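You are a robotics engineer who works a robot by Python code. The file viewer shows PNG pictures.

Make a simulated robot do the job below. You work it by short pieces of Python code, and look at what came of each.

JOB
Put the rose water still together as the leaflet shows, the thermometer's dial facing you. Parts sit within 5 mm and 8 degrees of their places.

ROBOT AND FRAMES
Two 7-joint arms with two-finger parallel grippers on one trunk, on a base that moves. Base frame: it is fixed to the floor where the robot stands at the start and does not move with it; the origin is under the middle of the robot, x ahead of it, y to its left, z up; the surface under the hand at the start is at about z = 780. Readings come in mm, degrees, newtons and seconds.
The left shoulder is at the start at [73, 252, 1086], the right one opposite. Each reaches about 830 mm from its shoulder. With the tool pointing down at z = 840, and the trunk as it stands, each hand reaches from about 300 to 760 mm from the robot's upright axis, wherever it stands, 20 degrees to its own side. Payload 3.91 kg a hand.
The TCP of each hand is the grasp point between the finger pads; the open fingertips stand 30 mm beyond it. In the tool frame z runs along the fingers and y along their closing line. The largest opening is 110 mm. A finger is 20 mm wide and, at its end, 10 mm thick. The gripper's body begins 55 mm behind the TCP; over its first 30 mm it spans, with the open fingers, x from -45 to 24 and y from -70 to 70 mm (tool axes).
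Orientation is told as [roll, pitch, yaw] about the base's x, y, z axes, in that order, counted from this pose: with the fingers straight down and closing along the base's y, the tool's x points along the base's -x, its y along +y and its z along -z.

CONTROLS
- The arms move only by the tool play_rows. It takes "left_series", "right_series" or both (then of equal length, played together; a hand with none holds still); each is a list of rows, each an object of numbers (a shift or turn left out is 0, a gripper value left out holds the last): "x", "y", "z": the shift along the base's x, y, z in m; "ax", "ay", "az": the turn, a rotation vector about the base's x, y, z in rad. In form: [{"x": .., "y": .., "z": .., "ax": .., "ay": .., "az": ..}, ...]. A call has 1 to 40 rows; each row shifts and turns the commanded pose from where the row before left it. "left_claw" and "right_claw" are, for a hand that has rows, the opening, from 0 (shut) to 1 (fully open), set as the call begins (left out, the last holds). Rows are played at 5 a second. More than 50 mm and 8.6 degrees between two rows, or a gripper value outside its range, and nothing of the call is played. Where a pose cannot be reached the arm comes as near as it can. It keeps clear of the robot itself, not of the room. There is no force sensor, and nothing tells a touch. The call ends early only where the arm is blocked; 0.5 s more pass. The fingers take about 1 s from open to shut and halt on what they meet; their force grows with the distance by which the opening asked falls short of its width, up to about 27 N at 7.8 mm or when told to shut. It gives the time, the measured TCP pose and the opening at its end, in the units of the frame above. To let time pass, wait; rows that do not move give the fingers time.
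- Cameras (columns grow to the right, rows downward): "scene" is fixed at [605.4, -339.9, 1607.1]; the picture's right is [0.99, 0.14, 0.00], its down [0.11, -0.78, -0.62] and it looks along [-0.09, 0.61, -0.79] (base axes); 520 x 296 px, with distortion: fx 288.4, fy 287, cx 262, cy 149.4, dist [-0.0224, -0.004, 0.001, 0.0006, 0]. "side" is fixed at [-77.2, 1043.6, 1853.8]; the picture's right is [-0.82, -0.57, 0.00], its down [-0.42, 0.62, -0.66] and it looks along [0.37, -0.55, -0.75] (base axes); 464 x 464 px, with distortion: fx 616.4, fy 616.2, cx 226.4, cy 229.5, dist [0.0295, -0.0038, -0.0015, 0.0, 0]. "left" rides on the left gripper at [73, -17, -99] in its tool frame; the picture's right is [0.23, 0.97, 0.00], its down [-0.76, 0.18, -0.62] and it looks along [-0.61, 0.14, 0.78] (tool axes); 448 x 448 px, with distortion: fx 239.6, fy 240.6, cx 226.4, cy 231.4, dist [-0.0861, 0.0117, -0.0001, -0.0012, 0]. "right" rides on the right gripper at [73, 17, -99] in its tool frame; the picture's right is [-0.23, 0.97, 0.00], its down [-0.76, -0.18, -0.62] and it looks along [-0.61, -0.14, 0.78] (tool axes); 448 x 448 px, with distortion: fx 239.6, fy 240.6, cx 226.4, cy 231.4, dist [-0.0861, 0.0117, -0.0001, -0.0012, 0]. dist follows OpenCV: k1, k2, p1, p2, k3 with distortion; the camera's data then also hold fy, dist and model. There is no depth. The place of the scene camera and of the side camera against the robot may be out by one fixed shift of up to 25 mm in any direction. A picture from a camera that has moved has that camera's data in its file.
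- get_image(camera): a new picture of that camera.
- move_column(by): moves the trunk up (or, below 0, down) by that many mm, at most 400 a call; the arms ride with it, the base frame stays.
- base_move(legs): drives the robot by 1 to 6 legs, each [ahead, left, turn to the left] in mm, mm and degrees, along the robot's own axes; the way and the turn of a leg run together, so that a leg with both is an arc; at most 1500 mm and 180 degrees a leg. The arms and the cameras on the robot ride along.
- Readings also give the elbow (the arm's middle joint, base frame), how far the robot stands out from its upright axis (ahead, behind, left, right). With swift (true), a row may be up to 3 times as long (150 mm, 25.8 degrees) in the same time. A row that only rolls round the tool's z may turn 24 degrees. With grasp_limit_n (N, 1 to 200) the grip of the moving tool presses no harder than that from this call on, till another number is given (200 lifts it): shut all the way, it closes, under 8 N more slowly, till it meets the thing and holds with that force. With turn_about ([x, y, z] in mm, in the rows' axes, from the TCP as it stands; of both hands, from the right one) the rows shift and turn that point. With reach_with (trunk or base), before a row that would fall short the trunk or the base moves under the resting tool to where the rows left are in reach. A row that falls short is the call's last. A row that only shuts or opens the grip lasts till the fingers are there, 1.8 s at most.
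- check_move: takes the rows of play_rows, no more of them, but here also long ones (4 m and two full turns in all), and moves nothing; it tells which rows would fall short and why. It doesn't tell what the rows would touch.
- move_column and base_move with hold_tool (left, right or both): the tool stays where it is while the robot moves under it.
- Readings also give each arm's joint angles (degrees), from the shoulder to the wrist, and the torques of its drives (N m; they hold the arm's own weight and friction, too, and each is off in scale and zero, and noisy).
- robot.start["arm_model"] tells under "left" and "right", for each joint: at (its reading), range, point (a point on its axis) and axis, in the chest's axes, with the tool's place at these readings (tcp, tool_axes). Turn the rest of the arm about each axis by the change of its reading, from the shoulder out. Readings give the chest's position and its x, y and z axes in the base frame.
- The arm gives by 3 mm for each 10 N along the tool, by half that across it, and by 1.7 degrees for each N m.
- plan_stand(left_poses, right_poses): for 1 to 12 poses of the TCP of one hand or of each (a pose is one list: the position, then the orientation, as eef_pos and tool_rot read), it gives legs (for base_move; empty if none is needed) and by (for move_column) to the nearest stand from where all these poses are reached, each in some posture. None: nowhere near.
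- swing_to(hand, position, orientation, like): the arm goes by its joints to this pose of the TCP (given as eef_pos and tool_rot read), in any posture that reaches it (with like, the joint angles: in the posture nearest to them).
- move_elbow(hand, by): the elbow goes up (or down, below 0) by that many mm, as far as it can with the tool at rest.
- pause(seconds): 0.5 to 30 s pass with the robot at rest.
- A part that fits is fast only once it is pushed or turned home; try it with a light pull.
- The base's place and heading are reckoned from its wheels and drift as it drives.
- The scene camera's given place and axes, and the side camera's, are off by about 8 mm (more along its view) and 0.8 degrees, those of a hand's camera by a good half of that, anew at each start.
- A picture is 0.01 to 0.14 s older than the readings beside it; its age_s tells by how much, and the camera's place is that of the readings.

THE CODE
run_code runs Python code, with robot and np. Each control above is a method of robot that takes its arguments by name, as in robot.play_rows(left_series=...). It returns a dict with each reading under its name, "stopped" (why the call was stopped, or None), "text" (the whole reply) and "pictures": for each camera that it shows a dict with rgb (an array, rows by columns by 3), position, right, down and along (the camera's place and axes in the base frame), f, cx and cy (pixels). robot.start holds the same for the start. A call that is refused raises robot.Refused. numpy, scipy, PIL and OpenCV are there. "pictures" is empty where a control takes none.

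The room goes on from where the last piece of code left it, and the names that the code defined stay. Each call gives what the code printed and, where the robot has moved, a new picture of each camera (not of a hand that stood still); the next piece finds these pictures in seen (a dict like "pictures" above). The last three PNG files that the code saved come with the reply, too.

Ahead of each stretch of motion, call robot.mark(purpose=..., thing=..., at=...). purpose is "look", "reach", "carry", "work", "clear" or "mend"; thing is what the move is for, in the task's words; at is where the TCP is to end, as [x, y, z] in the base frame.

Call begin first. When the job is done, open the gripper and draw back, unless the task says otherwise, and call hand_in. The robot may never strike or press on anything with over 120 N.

Request:
begin()

```text
The code runs in /workdir/runs/start0.
time_s: 0.0
left_eef_pos: [328.7, 399.2, 1068.2]
left_tool_rot: [0.0, -0.1, 0.1]
left_grip_width: 109.9
left_joint angles: [47.8, 117.3, 2.3, 126.7, 123.0, -89.9, 33.2]
left_joint torques: [4.3, 13.49, 6.09, -5.95, -0.02, 0.07, -0.03]
left_elbow: [57.8, 548.3, 1244.3]
right_eef_pos: [365.1, 25.1, 1130.5]
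right_tool_rot: [0.0, -0.1, 0.0]
right_grip_width: 110.2
right_joint angles: [139.5, 6.1, -67.8, 98.1, -66.8, 110.0, -80.2]
right_joint torques: [16.43, 1.82, 6.8, -2.16, -0.02, -0.02, -0.03]
right_elbow: [386.8, -258.8, 1204.7]
trunk travel left (down, up): [-350.0, 164.0]
robot x, y, heading: [1.4, 0.8, 0.2]
stands out: [453.0, 306.0, 628.0, 322.0]
chest position: [56.4, -0.0, 1096.0]
chest axes: [[0.8595, 0.0, -0.5112], [0.0, 1.0, 0.0], [0.5112, 0.0, 0.8595]]
at 0 s; pictures: scene, right, left, side
```

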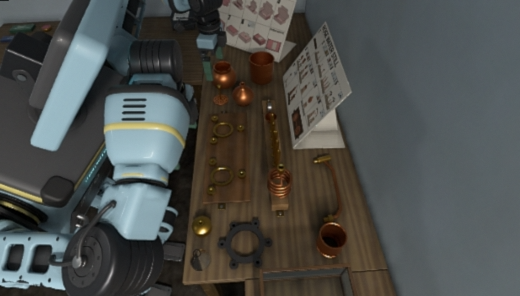

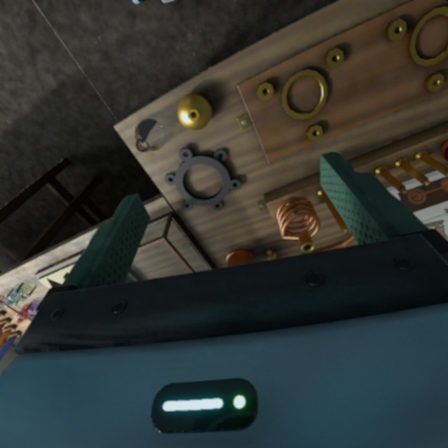

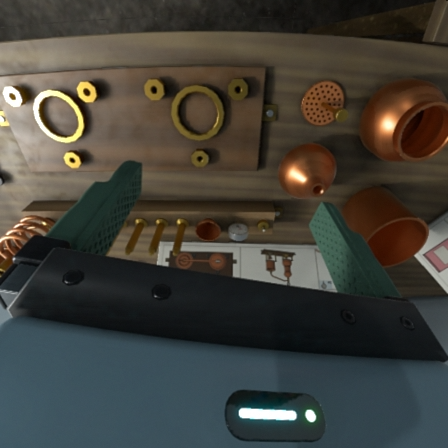

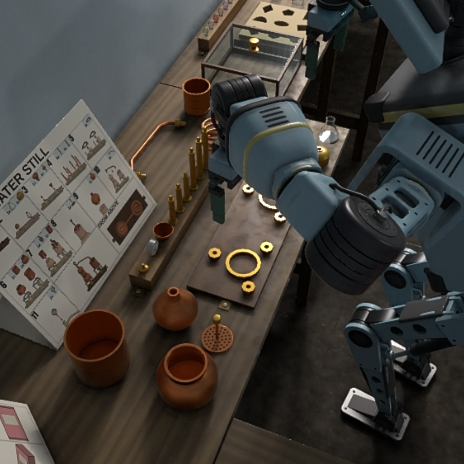

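```python
from PIL import Image
import cv2, os
print(robot.start.keys())
print(robot.start['text'])
print(robot.start['arm_model'])
P=robot.start['pictures']
for k,v in P.items():
    print(k,{a:b for a,b in v.items() if a!='rgb'})
def up(p,name,box=None,s=3):
    im=p['rgb'] if isinstance(p,dict) else p
    if box: im=im[box[1]:box[3],box[0]:box[2]]
    im=cv2.resize(np.ascontiguousarray(im),None,fx=s,fy=s,interpolation=cv2.INTER_CUBIC)
    Image.fromarray(im).save(name)
up(P['scene'],'a.png',(170,0,400,296),4)
up(P['side'],'b.png',(0,60,350,430),3)
up(P['left'],'c.png',(0,0,448,320),3)
```

```text
dict_keys(['stopped', 'text', 'time_s', 'left_eef_pos', 'left_tool_rot', 'left_grip_width', 'left_joint angles', 'left_joint torques', 'left_elbow', 'right_eef_pos', 'right_tool_rot', 'right_grip_width', 'right_joint angles', 'right_joint torques', 'right_elbow', 'trunk travel left (down, up)', 'robot x, y, heading', 'stands out', 'chest position', 'chest axes', 'pictures', 'arm_model'])
time_s: 0.0
left_eef_pos: [328.7, 399.2, 1068.2]
left_tool_rot: [0.0, -0.1, 0.1]
left_grip_width: 109.9
left_joint angles: [47.8, 117.3, 2.3, 126.7, 123.0, -89.9, 33.2]
left_joint torques: [4.3, 13.49, 6.09, -5.95, -0.02, 0.07, -0.03]
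left_elbow: [57.8, 548.3, 1244.3]
right_eef_pos: [365.1, 25.1, 1130.5]
right_tool_rot: [0.0, -0.1, 0.0]
right_grip_width: 110.2
right_joint angles: [139.5, 6.1, -67.8, 98.1, -66.8, 110.0, -80.2]
right_joint torques: [16.43, 1.82, 6.8, -2.16, -0.02, -0.02, -0.03]
right_elbow: [386.8, -258.8, 1204.7]
trunk travel left (down, up): [-350.0, 164.0]
robot x, y, heading: [1.4, 0.8, 0.2]
stands out: [453.0, 306.0, 628.0, 322.0]
chest position: [56.4, -0.0, 1096.0]
chest axes: [[0.8595, 0.0, -0.5112], [0.0, 1.0, 0.0], [0.5112, 0.0, 0.8595]]
{'left': {'at': [47.76, 117.26, 2.26, 126.74, 123.01, -89.88, 33.22], 'range': [[-66.0, 170.0], [-23.0, 147.0], [-147.0, 147.0], [2.0, 144.0], [-164.0, 164.0], [-115.0, 115.0], [-172.0, 172.0]], 'point': [[20.0, 182.0, 0.0], [20.0, 252.0, 0.0], [-13.8, 340.8, 30.7], [-73.5, 547.3, 125.4], [0.8, 514.7, 188.5], [151.3, 400.6, 277.8], [179.5, 400.6, 230.6]], 'axis': [[0.0, -1.0, 0.0], [0.6723, 0.0, 0.7403], [0.3391, -0.889, -0.3079], [0.6841, 0.4576, -0.568], [-0.7204, 0.5462, -0.4275], [-0.4688, -0.8377, -0.2803], [-0.5126, -0.0004, 0.8586]], 'slides': [False, False, False, False, False, False, False], 'tcp': [248.7, 400.6, 114.7], 'tool_axes': [[-0.8586, -0.0021, -0.5126], [-0.002, 1.0, -0.0007], [0.5126, 0.0004, -0.8586]]}, 'right': {'at': [139.51, 6.13, -67.76, 98.06, -66.78, 109.96, -80.21], 'range': [[-66.0, 170.0], [-23.0, 147.0], [-147.0, 147.0], [2.0, 144.0], [-164.0, 164.0], [-115.0, 115.0], [-172.0, 172.0]], 'point': [[20.0, -182.0, 0.0], [20.0, -252.0, 0.0], [84.5, -262.7, 75.5], [228.2, -259.9, 261.3], [215.7, -168.2, 305.9], [150.6, 25.3, 350.1], [178.7, 25.3, 302.9]], 'axis': [[0.0, -1.0, 0.0], [0.7605, 0.0, -0.6494], [0.6457, -0.1068, 0.7561], [-0.7301, -0.3763, 0.5703], [-0.3119, 0.9262, 0.2118], [-0.8465, -0.1697, -0.5045], [0.5119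, 0.0002, -0.859]], 'slides': [False, False, False, False, False, False, False], 'tcp': [247.8, 25.3, 186.9], 'tool_axes': [[-0.859, 0.0003, -0.5119], [0.0001, 1.0, 0.0004], [0.5119, 0.0002, -0.859]]}}
scene {'position': array([ 605.4, -339.9, 1607.1]), 'right': array([0.9894, 0.145 , 0.    ]), 'down': array([ 0.1138, -0.7769, -0.6193]), 'along': array([-0.0898,  0.6127, -0.7852]), 'f': 288.4, 'cx': 262.0, 'cy': 149.4, 'fy': 287.0, 'dist': array([-0.0224, -0.004 ,  0.001 ,  0.0006,  0.    ]), 'model': 'radial', 'age_s': 0.025}
right {'position': array([ 292.2,   42.9, 1229.8]), 'right': array([2.273e-01, 9.738e-01, 2.000e-04]), 'down': array([ 0.7615, -0.178 ,  0.6232]), 'along': array([ 0.607 , -0.1414, -0.782 ]), 'f': 239.6, 'cx': 226.4, 'cy': 231.4, 'fy': 240.6, 'dist': array([-0.0861,  0.0117, -0.0001, -0.0012,  0.    ]), 'model': 'radial', 'age_s': 0.028}
left {'position': array([ 254.5,  384. , 1166.1]), 'right': array([-2.295e-01,  9.733e-01,  7.000e-04]), 'down': array([0.7601, 0.1788, 0.6248]), 'along': array([ 0.608 ,  0.1439, -0.7809]), 'f': 239.6, 'cx': 226.4, 'cy': 231.4, 'fy': 240.6, 'dist': array([-0.0861,  0.0117, -0.0001, -0.0012,  0.    ]), 'model': 'radial', 'age_s': 0.036}
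side {'position': array([ -77.2, 1043.6, 1853.8]), 'right': array([-0.825 , -0.5651,  0.    ]), 'down': array([-0.4241,  0.6192, -0.6609]), 'along': array([ 0.3735, -0.5453, -0.7505]), 'f': 616.4, 'cx': 226.4, 'cy': 229.5, 'fy': 616.2, 'dist': array([ 0.0295, -0.0038, -0.0015,  0.    ,  0.    ]), 'model': 'radial', 'age_s': 0.022}
at 0 s; pictures: a.png, b.png, c.png
```

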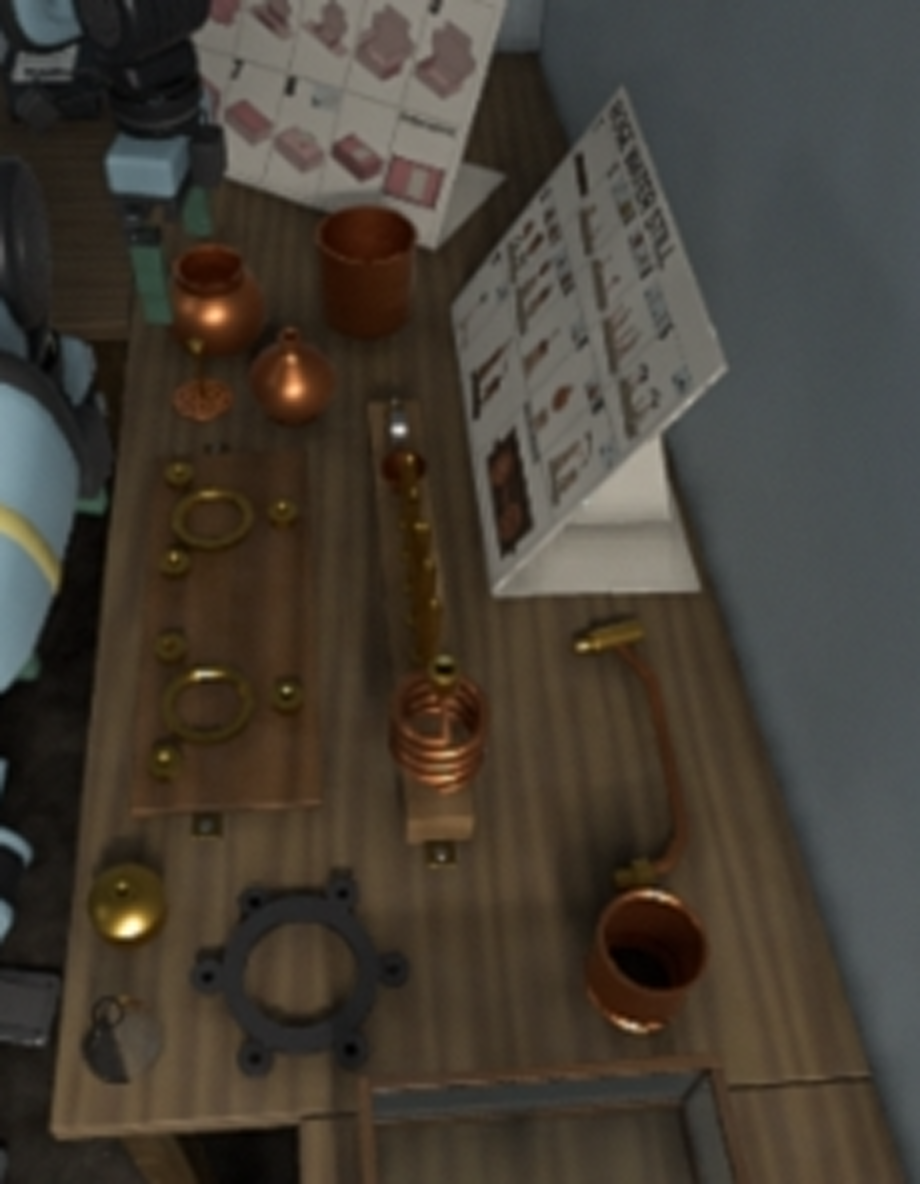

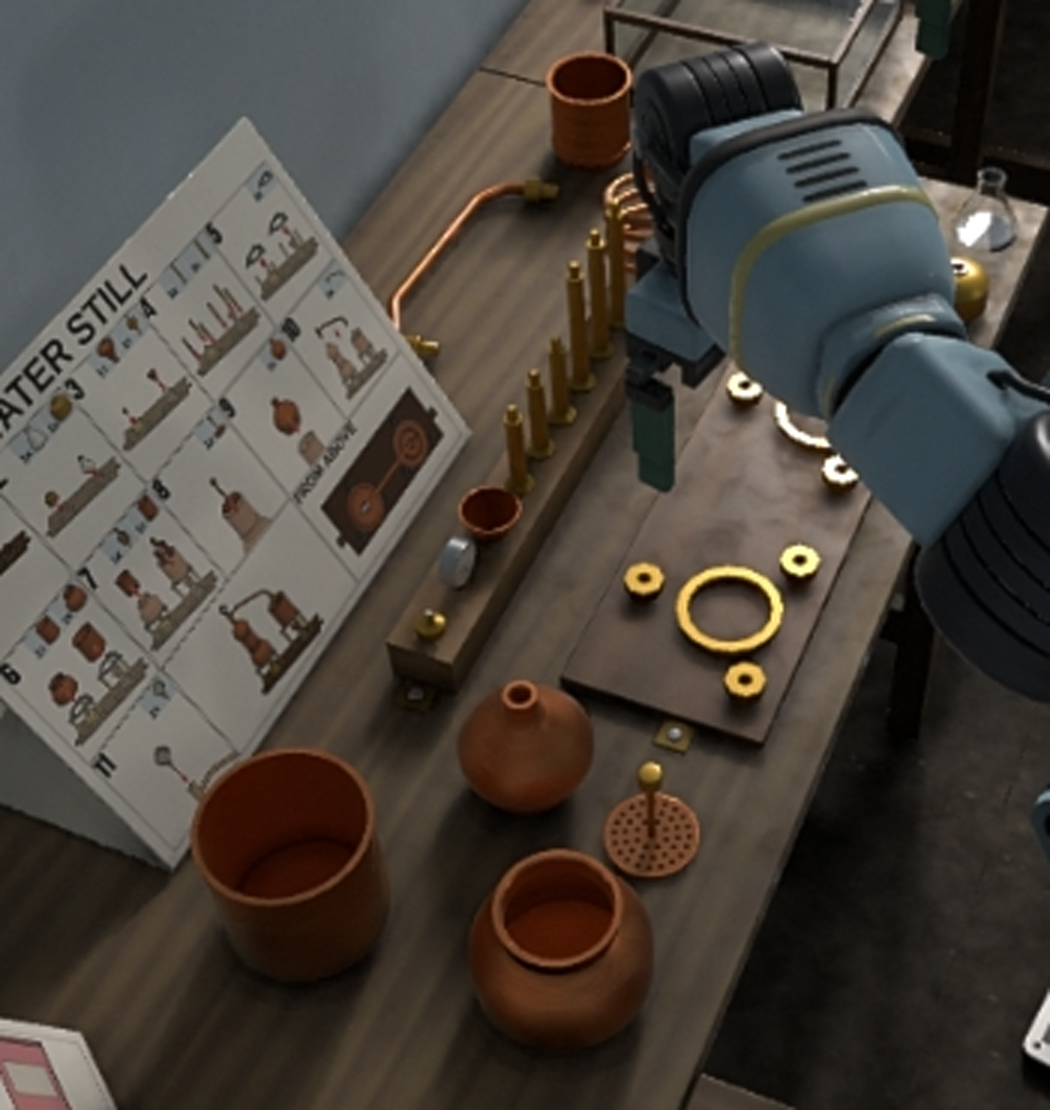

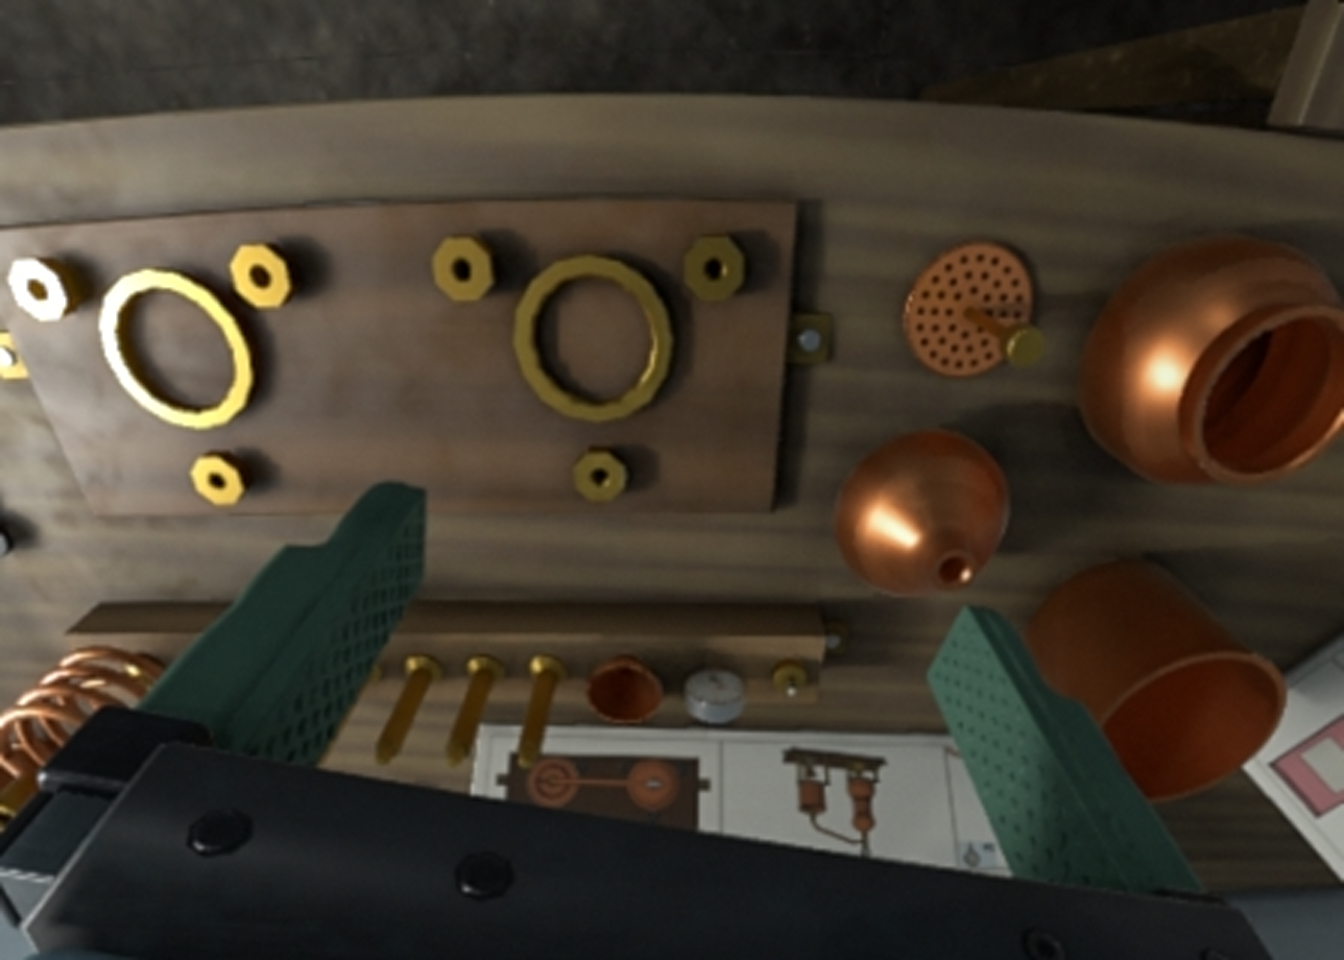

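```python
from scipy.spatial.transform import Rotation as Rot
from scipy.optimize import least_squares
np.set_printoptions(precision=1,suppress=True,linewidth=150)
def Kof(p): return np.array([[p['f'],0,p['cx']],[0,p['fy'],p['cy']],[0,0,1.]])
def Rof(p):
    R=np.array([p['right'],p['down'],p['along']],float)
    u,s,vt=np.linalg.svd(R); return u@vt
def proj(p,X):
    X=np.atleast_2d(np.array(X,float))
    Xc=(X-p['position'])@Rof(p).T
    x=Xc[:,0]/Xc[:,2]; y=Xc[:,1]/Xc[:,2]
    k1,k2,p1,p2,k3=p['dist']
    r2=x*x+y*y; c=1+k1*r2+k2*r2*r2+k3*r2**3
    xd=x*c+2*p1*x*y+p2*(r2+2*x*x); yd=y*c+p1*(r2+2*y*y)+2*p2*x*y
    return np.stack([p['f']*xd+p['cx'],p['fy']*yd+p['cy']],1)
def ray(p,uv):
    uv=np.array(uv,float).reshape(-1,1,2)
    n=cv2.undistortPointsIter(uv,Kof(p),np.array(p['dist'],float),None,None,(cv2.TERM_CRITERIA_COUNT|cv2.TERM_CRITERIA_EPS,100,1e-9)).reshape(-1,2)
    d=np.c_[n,np.ones(len(n))]@Rof(p)
    return d/np.linalg.norm(d,axis=1,keepdims=True)
def onz(p,uv,z):
    d=ray(p,uv); t=(z-p['position'][2])/d[:,2]
    r=p['position']+d*t[:,None]
    return r[0] if len(r)==1 else r
def tri(obs):
    A=np.zeros((3,3));b=np.zeros(3)
    for p,uv in obs:
        d=ray(p,uv)[0]; M=np.eye(3)-np.outer(d,d); A+=M; b+=M@p['position']
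    X=np.linalg.solve(A,b)
    return X,[ (proj(p,X)[0]-np.array(uv)).round(1) for p,uv in obs]
def avg(cam,n=6):
    ims=[]
    for i in range(n):
        r=robot.get_image(camera=cam); p=r['pictures'][cam]; ims.append(p['rgb'].astype(float))
    p=dict(p); p['rgb']=np.mean(ims,0).round().astype(np.uint8); return p
S0={c:avg(c,6) for c in ['scene','side','left','right']}
def planeview(p,O,U,V,w,h,s):
    us,vs=np.meshgrid(np.arange(int(w*s))/s,np.arange(int(h*s))/s)
    X=np.array(O)+us.reshape(-1,1)*np.array(U)+vs.reshape(-1,1)*np.array(V)
    uv=proj(p,X).astype(np.float32).reshape(us.shape+(2,))
    return cv2.remap(p['rgb'],uv[...,0],uv[...,1],cv2.INTER_CUBIC)
sc,sd,L0,R0=S0['scene'],S0['side'],S0['left'],S0['right']
def a2(x,y): return (170+(x+.5)/4-.5,(y+.5)/4-.5)
def b2(x,y): return ((x+.5)/3-.5,60+(y+.5)/3-.5)
def c2(x,y): return ((x+.5)/3-.5,(y+.5)/3-.5)
print('leaf top right',tri([(sc,a2(727,369)),(sd,b2(245,117))]))
print('leaf bot right',tri([(sc,a2(495,594)),(sd,b2(473,432)),(L0,c2(480,727))]))
print('leaf bot left',tri([(sc,a2(451,305)),(sd,b2(173,868))]))
print('socket',tri([(sc,a2(283,509)),(sd,b2(644,579)),(L0,c2(600,476))]))
print('socket',tri([(sc,a2(179,472)),(sd,b2(745,680)),(L0,c2(715,268))]))
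print('socket',tri([(sc,a2(174,560)),(sd,b2(799,561)),(L0,c2(462,268))]))
up(sd,'a.png',(0,90,165,355),5)
up(R0,'b.png',(100,0,448,280),4)
```

```text
leaf top right (array([ 770.5,  338.1, 1060.2]), [array([ 1.3, -0.8]), array([1.7, 1.1])])
leaf bot right (array([619.6, 314.9, 795.6]), [array([-1.1,  0. ]), array([-0.2,  5.7]), array([-5.1,  5.4])])
leaf bot left (array([542.4, 719. , 801. ]), [array([ 0., -0.]), array([0.1, 0. ])])
socket (array([413. , 371.2, 817.9]), [array([-1.8, -0.4]), array([0.7, 4.9]), array([-5.2,  8.3])])
socket (array([305.4, 404.1, 821.3]), [array([-1.9, -0.9]), array([0.7, 3.6]), array([-5.8,  8.6])])
socket (array([329.5, 295.8, 820.8]), [array([-1.6, -0.9]), array([0.6, 4.6]), array([-6.3,  8.5])])
at 0 s; pictures: a.png, b.png
```

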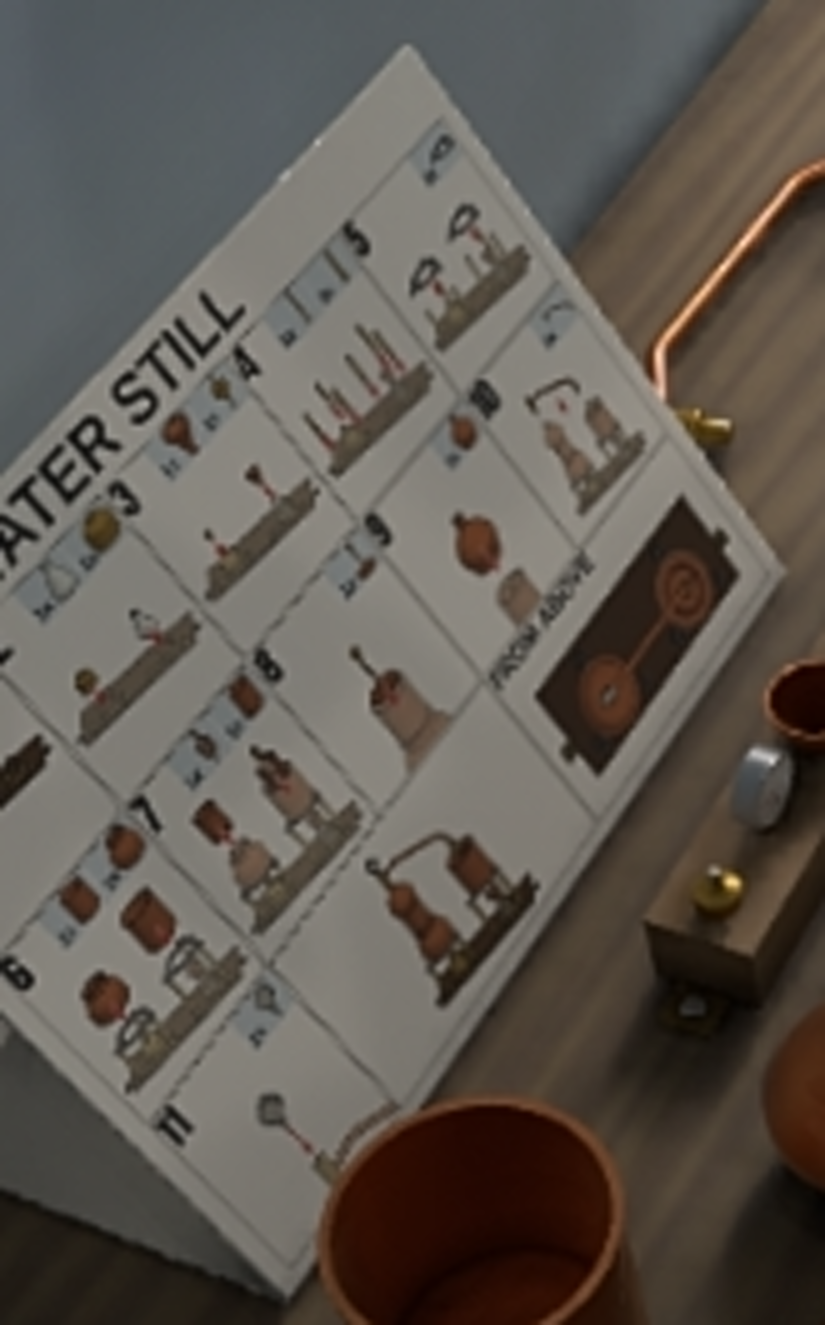

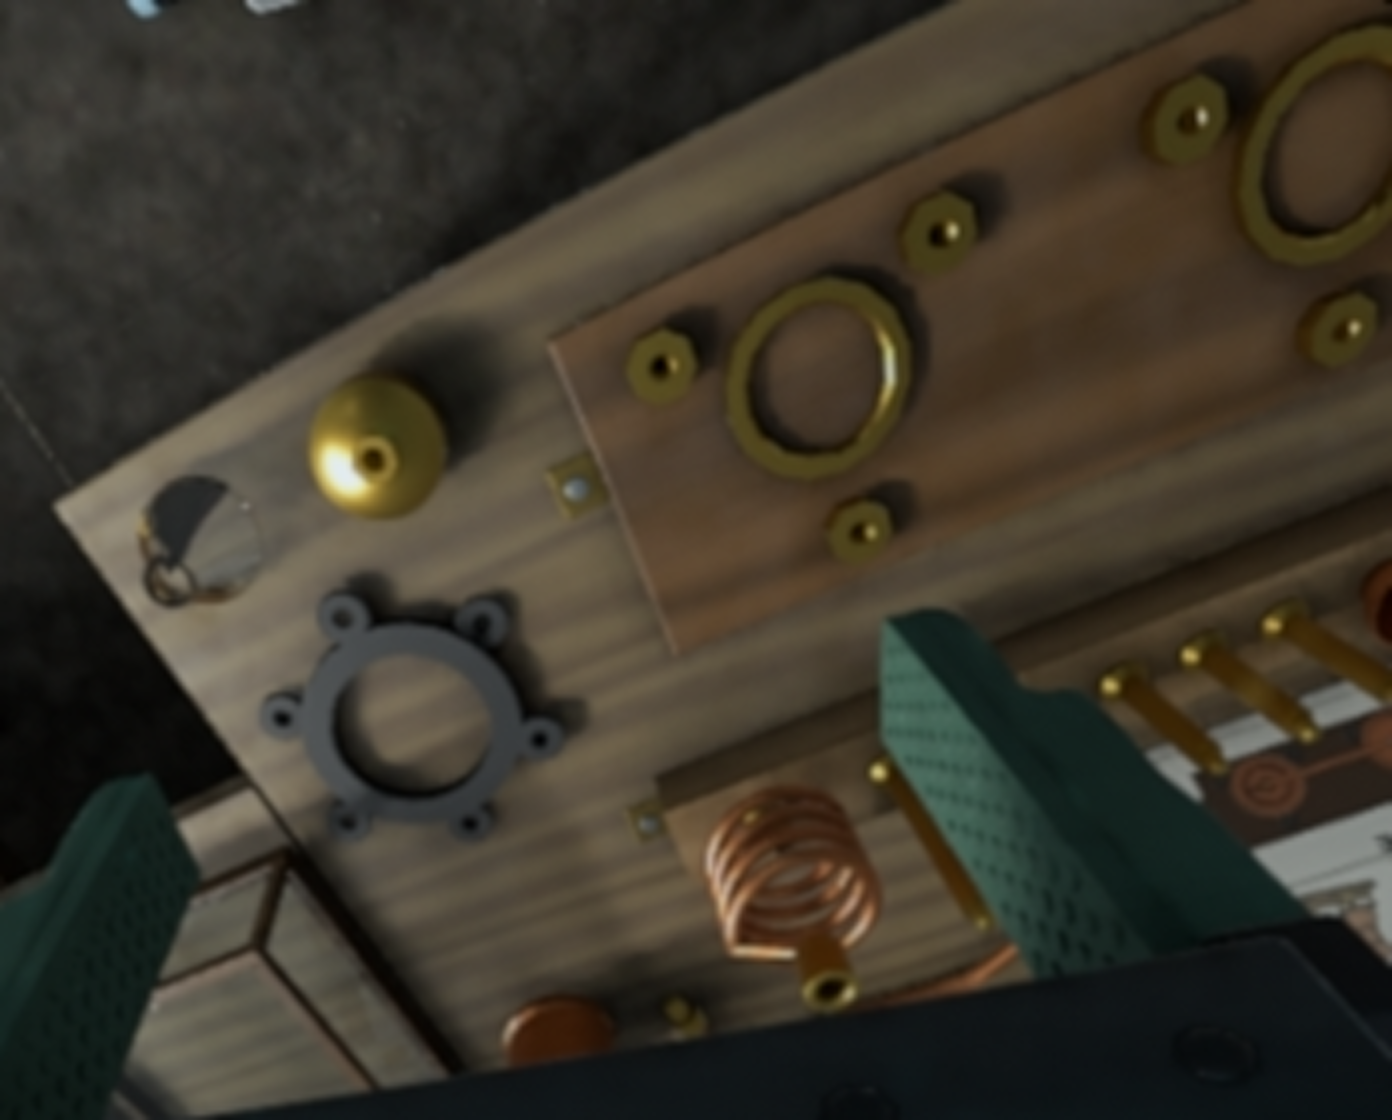

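```python
BL=np.array([542.4,719,801.]);BR=np.array([619.6,314.9,795.6]);TR=np.array([770.5,338.1,1060.2])
def a5(x,y): return ((x+.5)/5-.5,90+(y+.5)/5-.5)
U=(BR-BL);w=np.linalg.norm(U);U/=w;V=(BR-TR);h=np.linalg.norm(V);V/=h
print(w,h,U@V,np.degrees(np.arctan2(U[0],-U[1])))
sd=avg('side',16); sc=avg('scene',16)
im=planeview(sd,BL-V*h-10*U-10*V,U,V,w+20,h+20,3.2)
im=np.clip((im.astype(float)-20)*1.9,0,255).astype(np.uint8)
Image.fromarray(im).save('a.png')
im=planeview(sc,BL-V*h-10*U-10*V,U,V,w+20,h+20,3.2)
im=np.clip((im.astype(float)-20)*1.9,0,255).astype(np.uint8)
Image.fromarray(im).save('b.png')
up(L0,'c.png',(140,220,340,300),7)
```

```text
411.4435684270688 305.48684096045776 -0.006726994916318033 10.815568230427047
at 0 s; pictures: a.png, b.png, c.png
```

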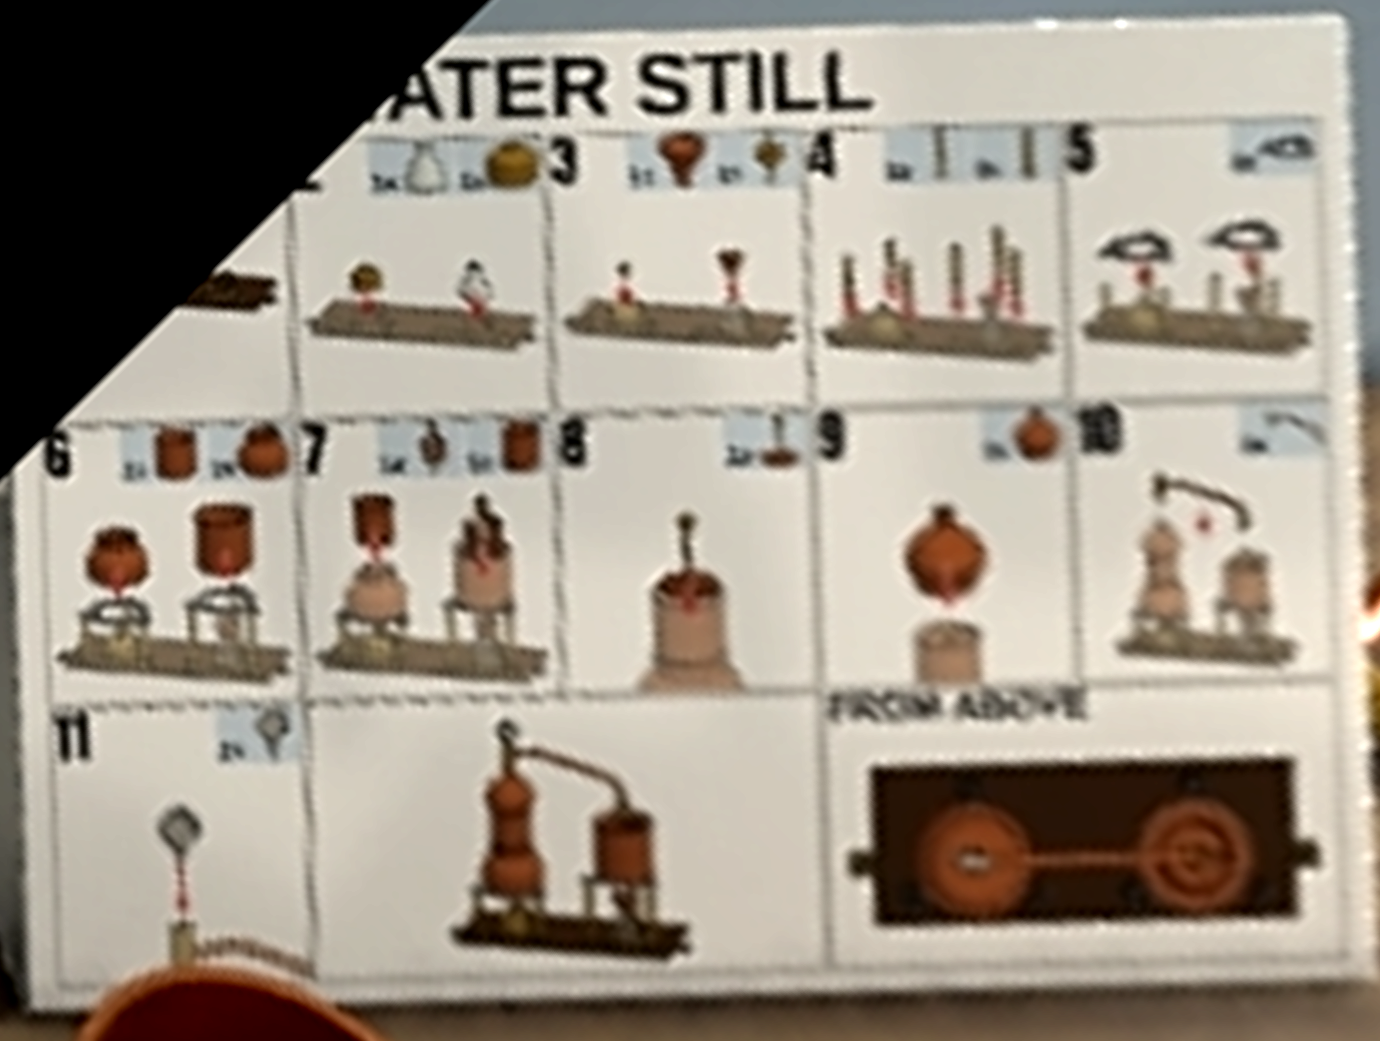

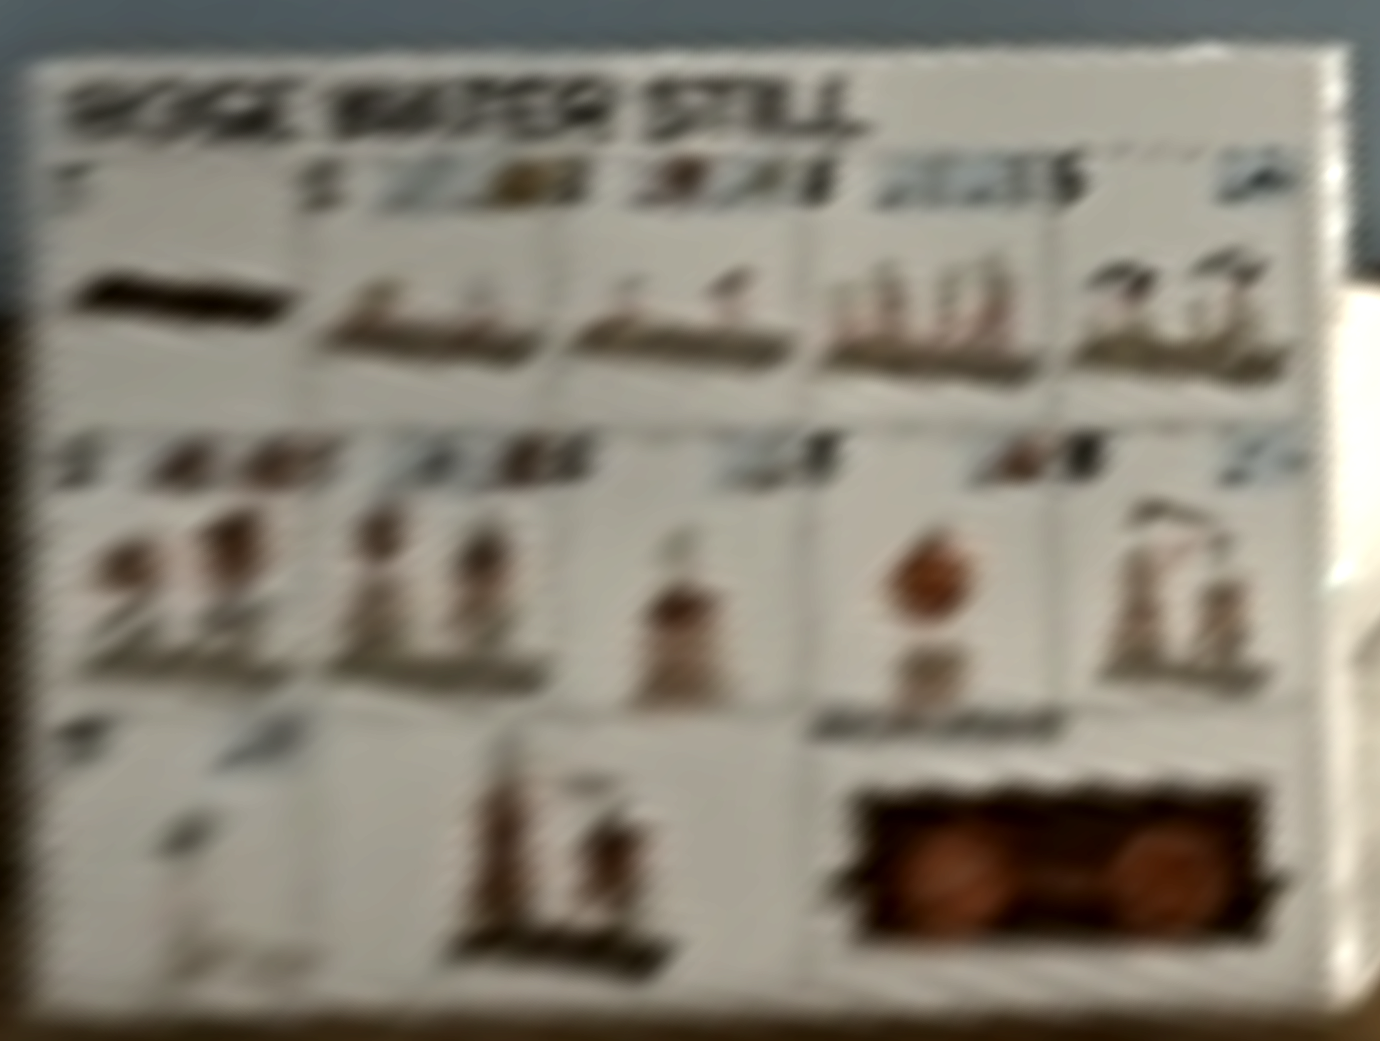

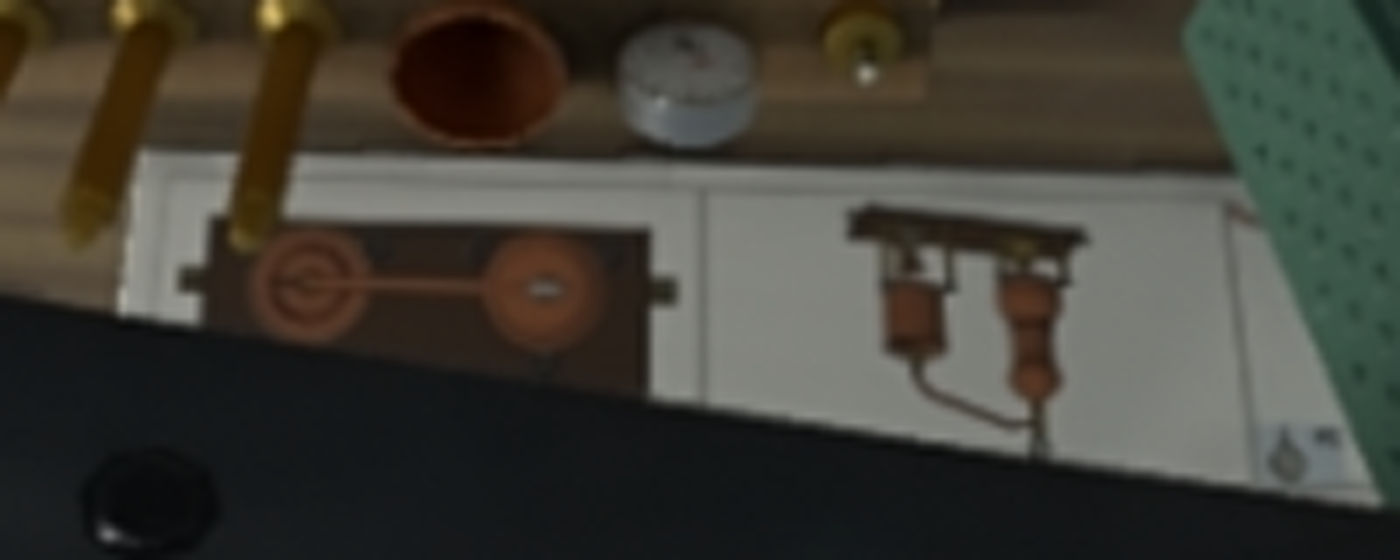

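```python
from PIL import ImageDraw
def zoom(p,box,s=6,name=None,pts=None,curves=None,gain=1.0,gamma=1.0,tick=10):
    im=p['rgb'] if isinstance(p,dict) else p
    x0,y0,x1,y1=[int(round(v)) for v in box]
    M=np.array([[1/s,0,x0-.5+.5/s],[0,1/s,y0-.5+.5/s]])
    z=cv2.warpAffine(np.ascontiguousarray(im),M,(int((x1-x0)*s),int((y1-y0)*s)),flags=cv2.INTER_CUBIC|cv2.WARP_INVERSE_MAP)
    z=np.clip(255*(np.clip(z/255.*gain,0,1))**gamma,0,255).astype(np.uint8)
    I=Image.fromarray(z); d=ImageDraw.Draw(I)
    f=lambda u,v:((u-x0+.5)*s-.5,(v-y0+.5)*s-.5)
    if tick:
        for u in range((x0//tick+1)*tick,x1,tick):
            a=f(u,0)[0]; d.line([(a,0),(a,6)],fill=(255,255,0)); d.text((a-8,7),str(u),fill=(255,255,0))
        for v in range((y0//tick+1)*tick,y1,tick):
            a=f(0,v)[1]; d.line([(0,a),(6,a)],fill=(255,255,0)); d.text((8,a-5),str(v),fill=(255,255,0))
    if curves:
        cols=[(0,255,255),(255,0,255),(0,255,0),(255,80,80),(255,255,255)]
        for i,c in enumerate(curves):
            for q in c:
                a,b=f(*q); d.ellipse([a-.8,b-.8,a+.8,b+.8],fill=cols[i%5])
    if pts is not None:
        for q in pts:
            a,b=f(*q); d.line([(a-5,b),(a+5,b)],fill=(0,255,255)); d.line([(a,b-5),(a,b+5)],fill=(0,255,255))
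    if name: I.save(name)
    return I
def zz(box,s): 
    return lambda x,y:(box[0]+(x+.5)/s-.5,box[1]+(y+.5)/s-.5)
zoom(sc,(185,40,355,170),8,'a.png',gamma=.7)
zoom(sc,(185,145,355,275),8,'b.png',gamma=.7)
zoom(sd,(120,180,300,330),8,'c.png',gamma=.7)
```

```text
at 0 s; pictures: a.png, b.png, c.png
```

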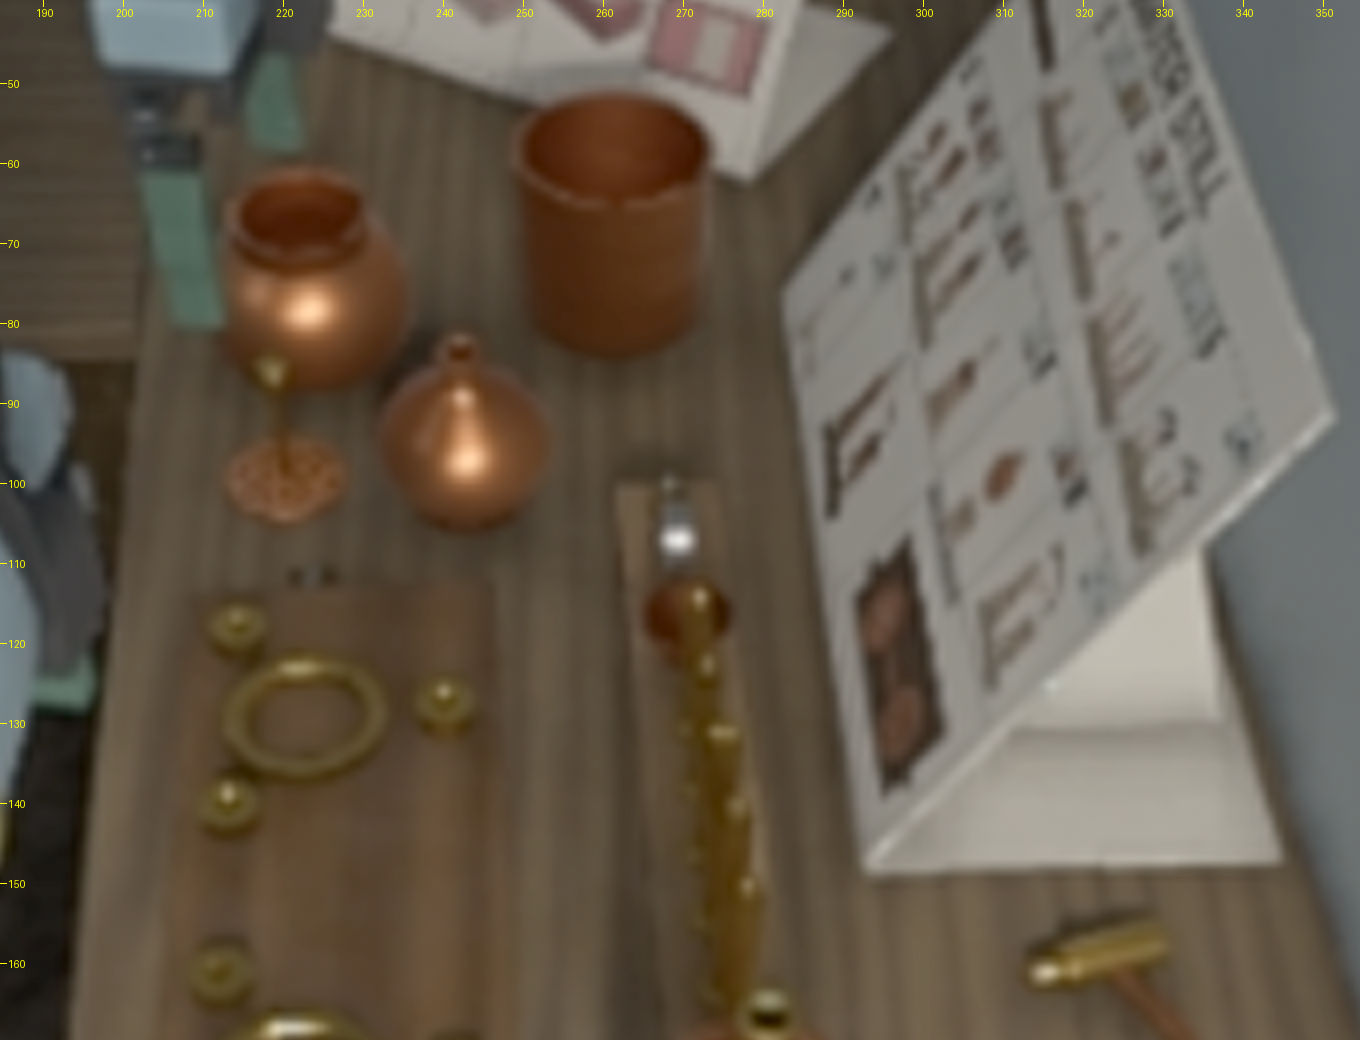

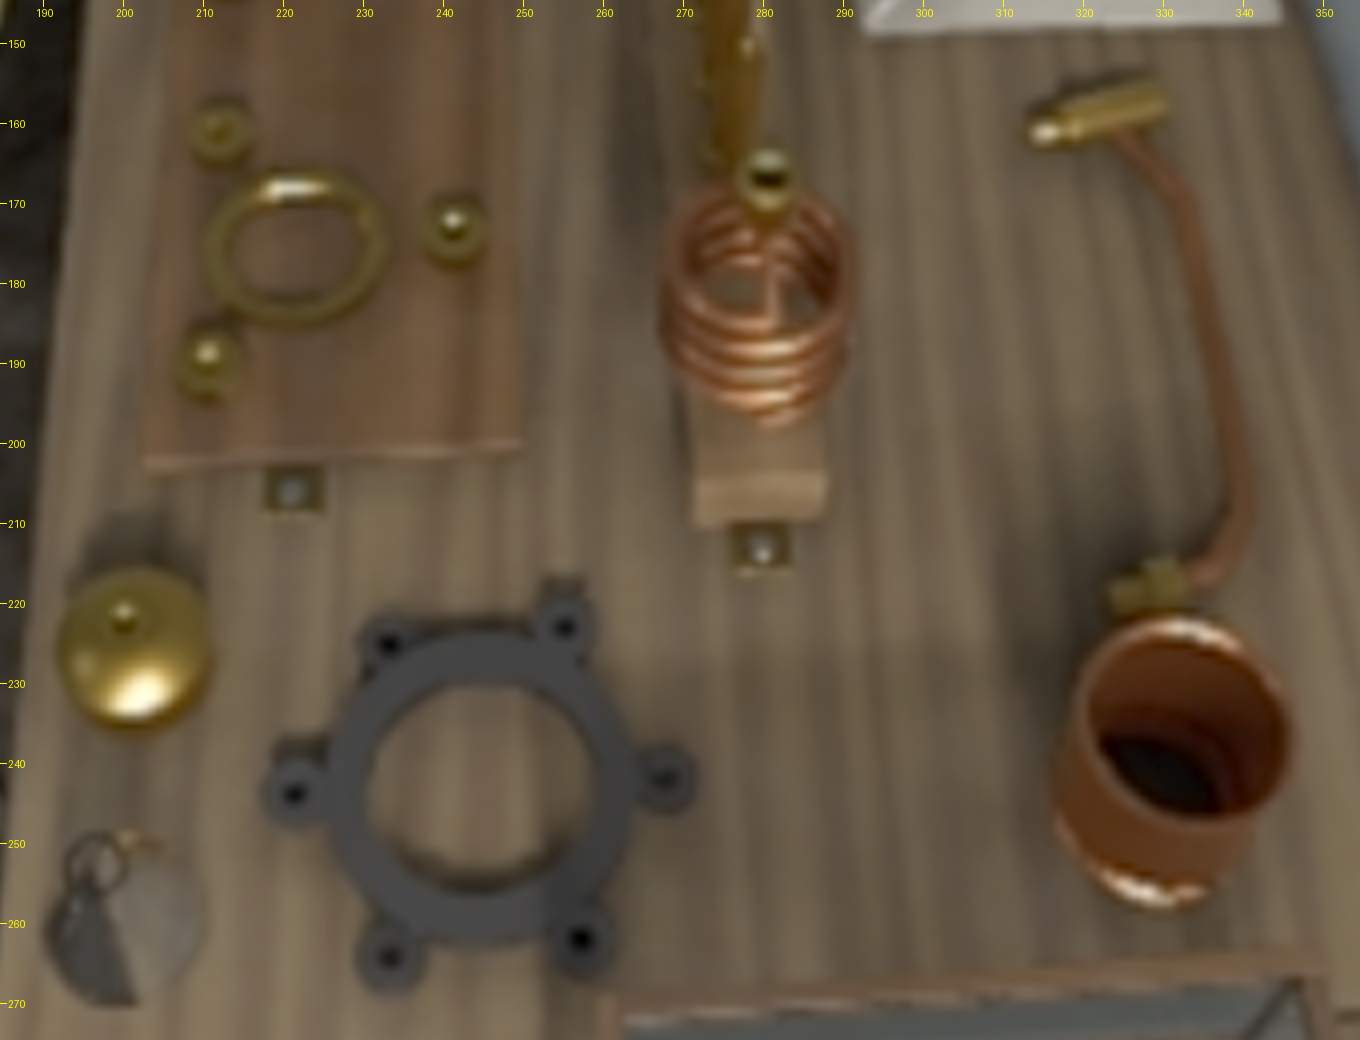

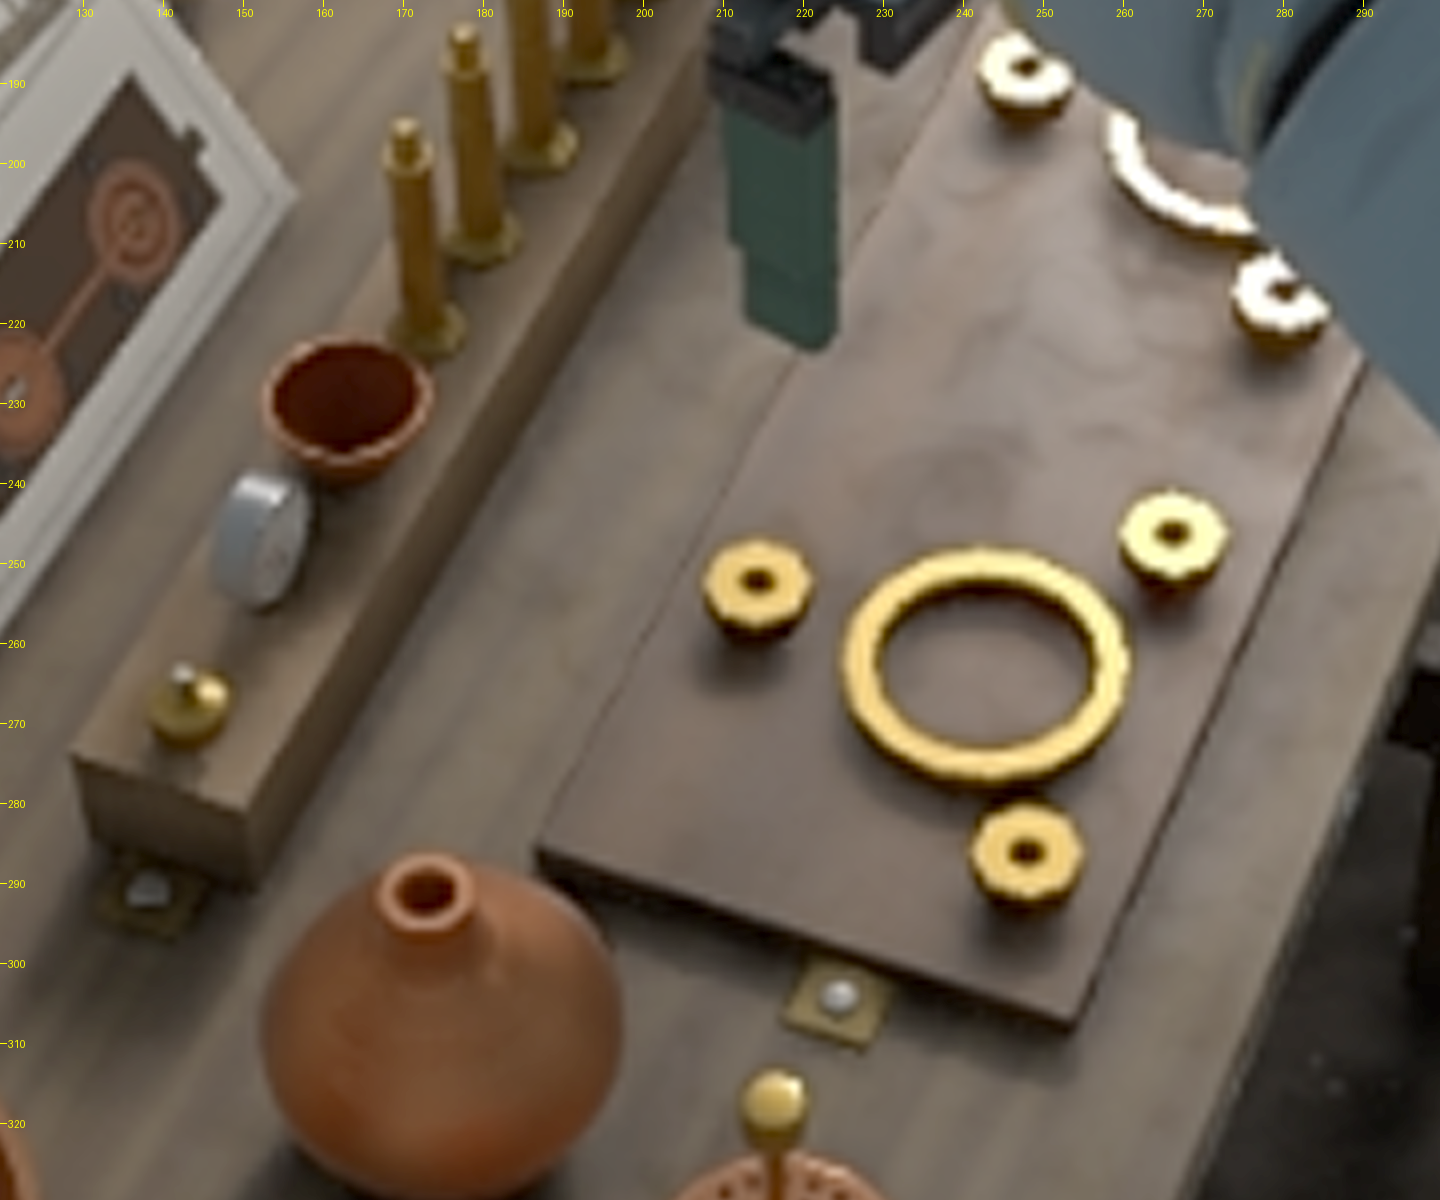

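```python
zoom(L0,(0,55,180,265),7,'a.png',gamma=.7)
zoom(L0,(135,55,365,265),6,'b.png',gamma=.7)
zoom(R0,(230,0,448,200),6,'c.png',gamma=.7)
```

```text
at 0 s; pictures: a.png, b.png, c.png
```

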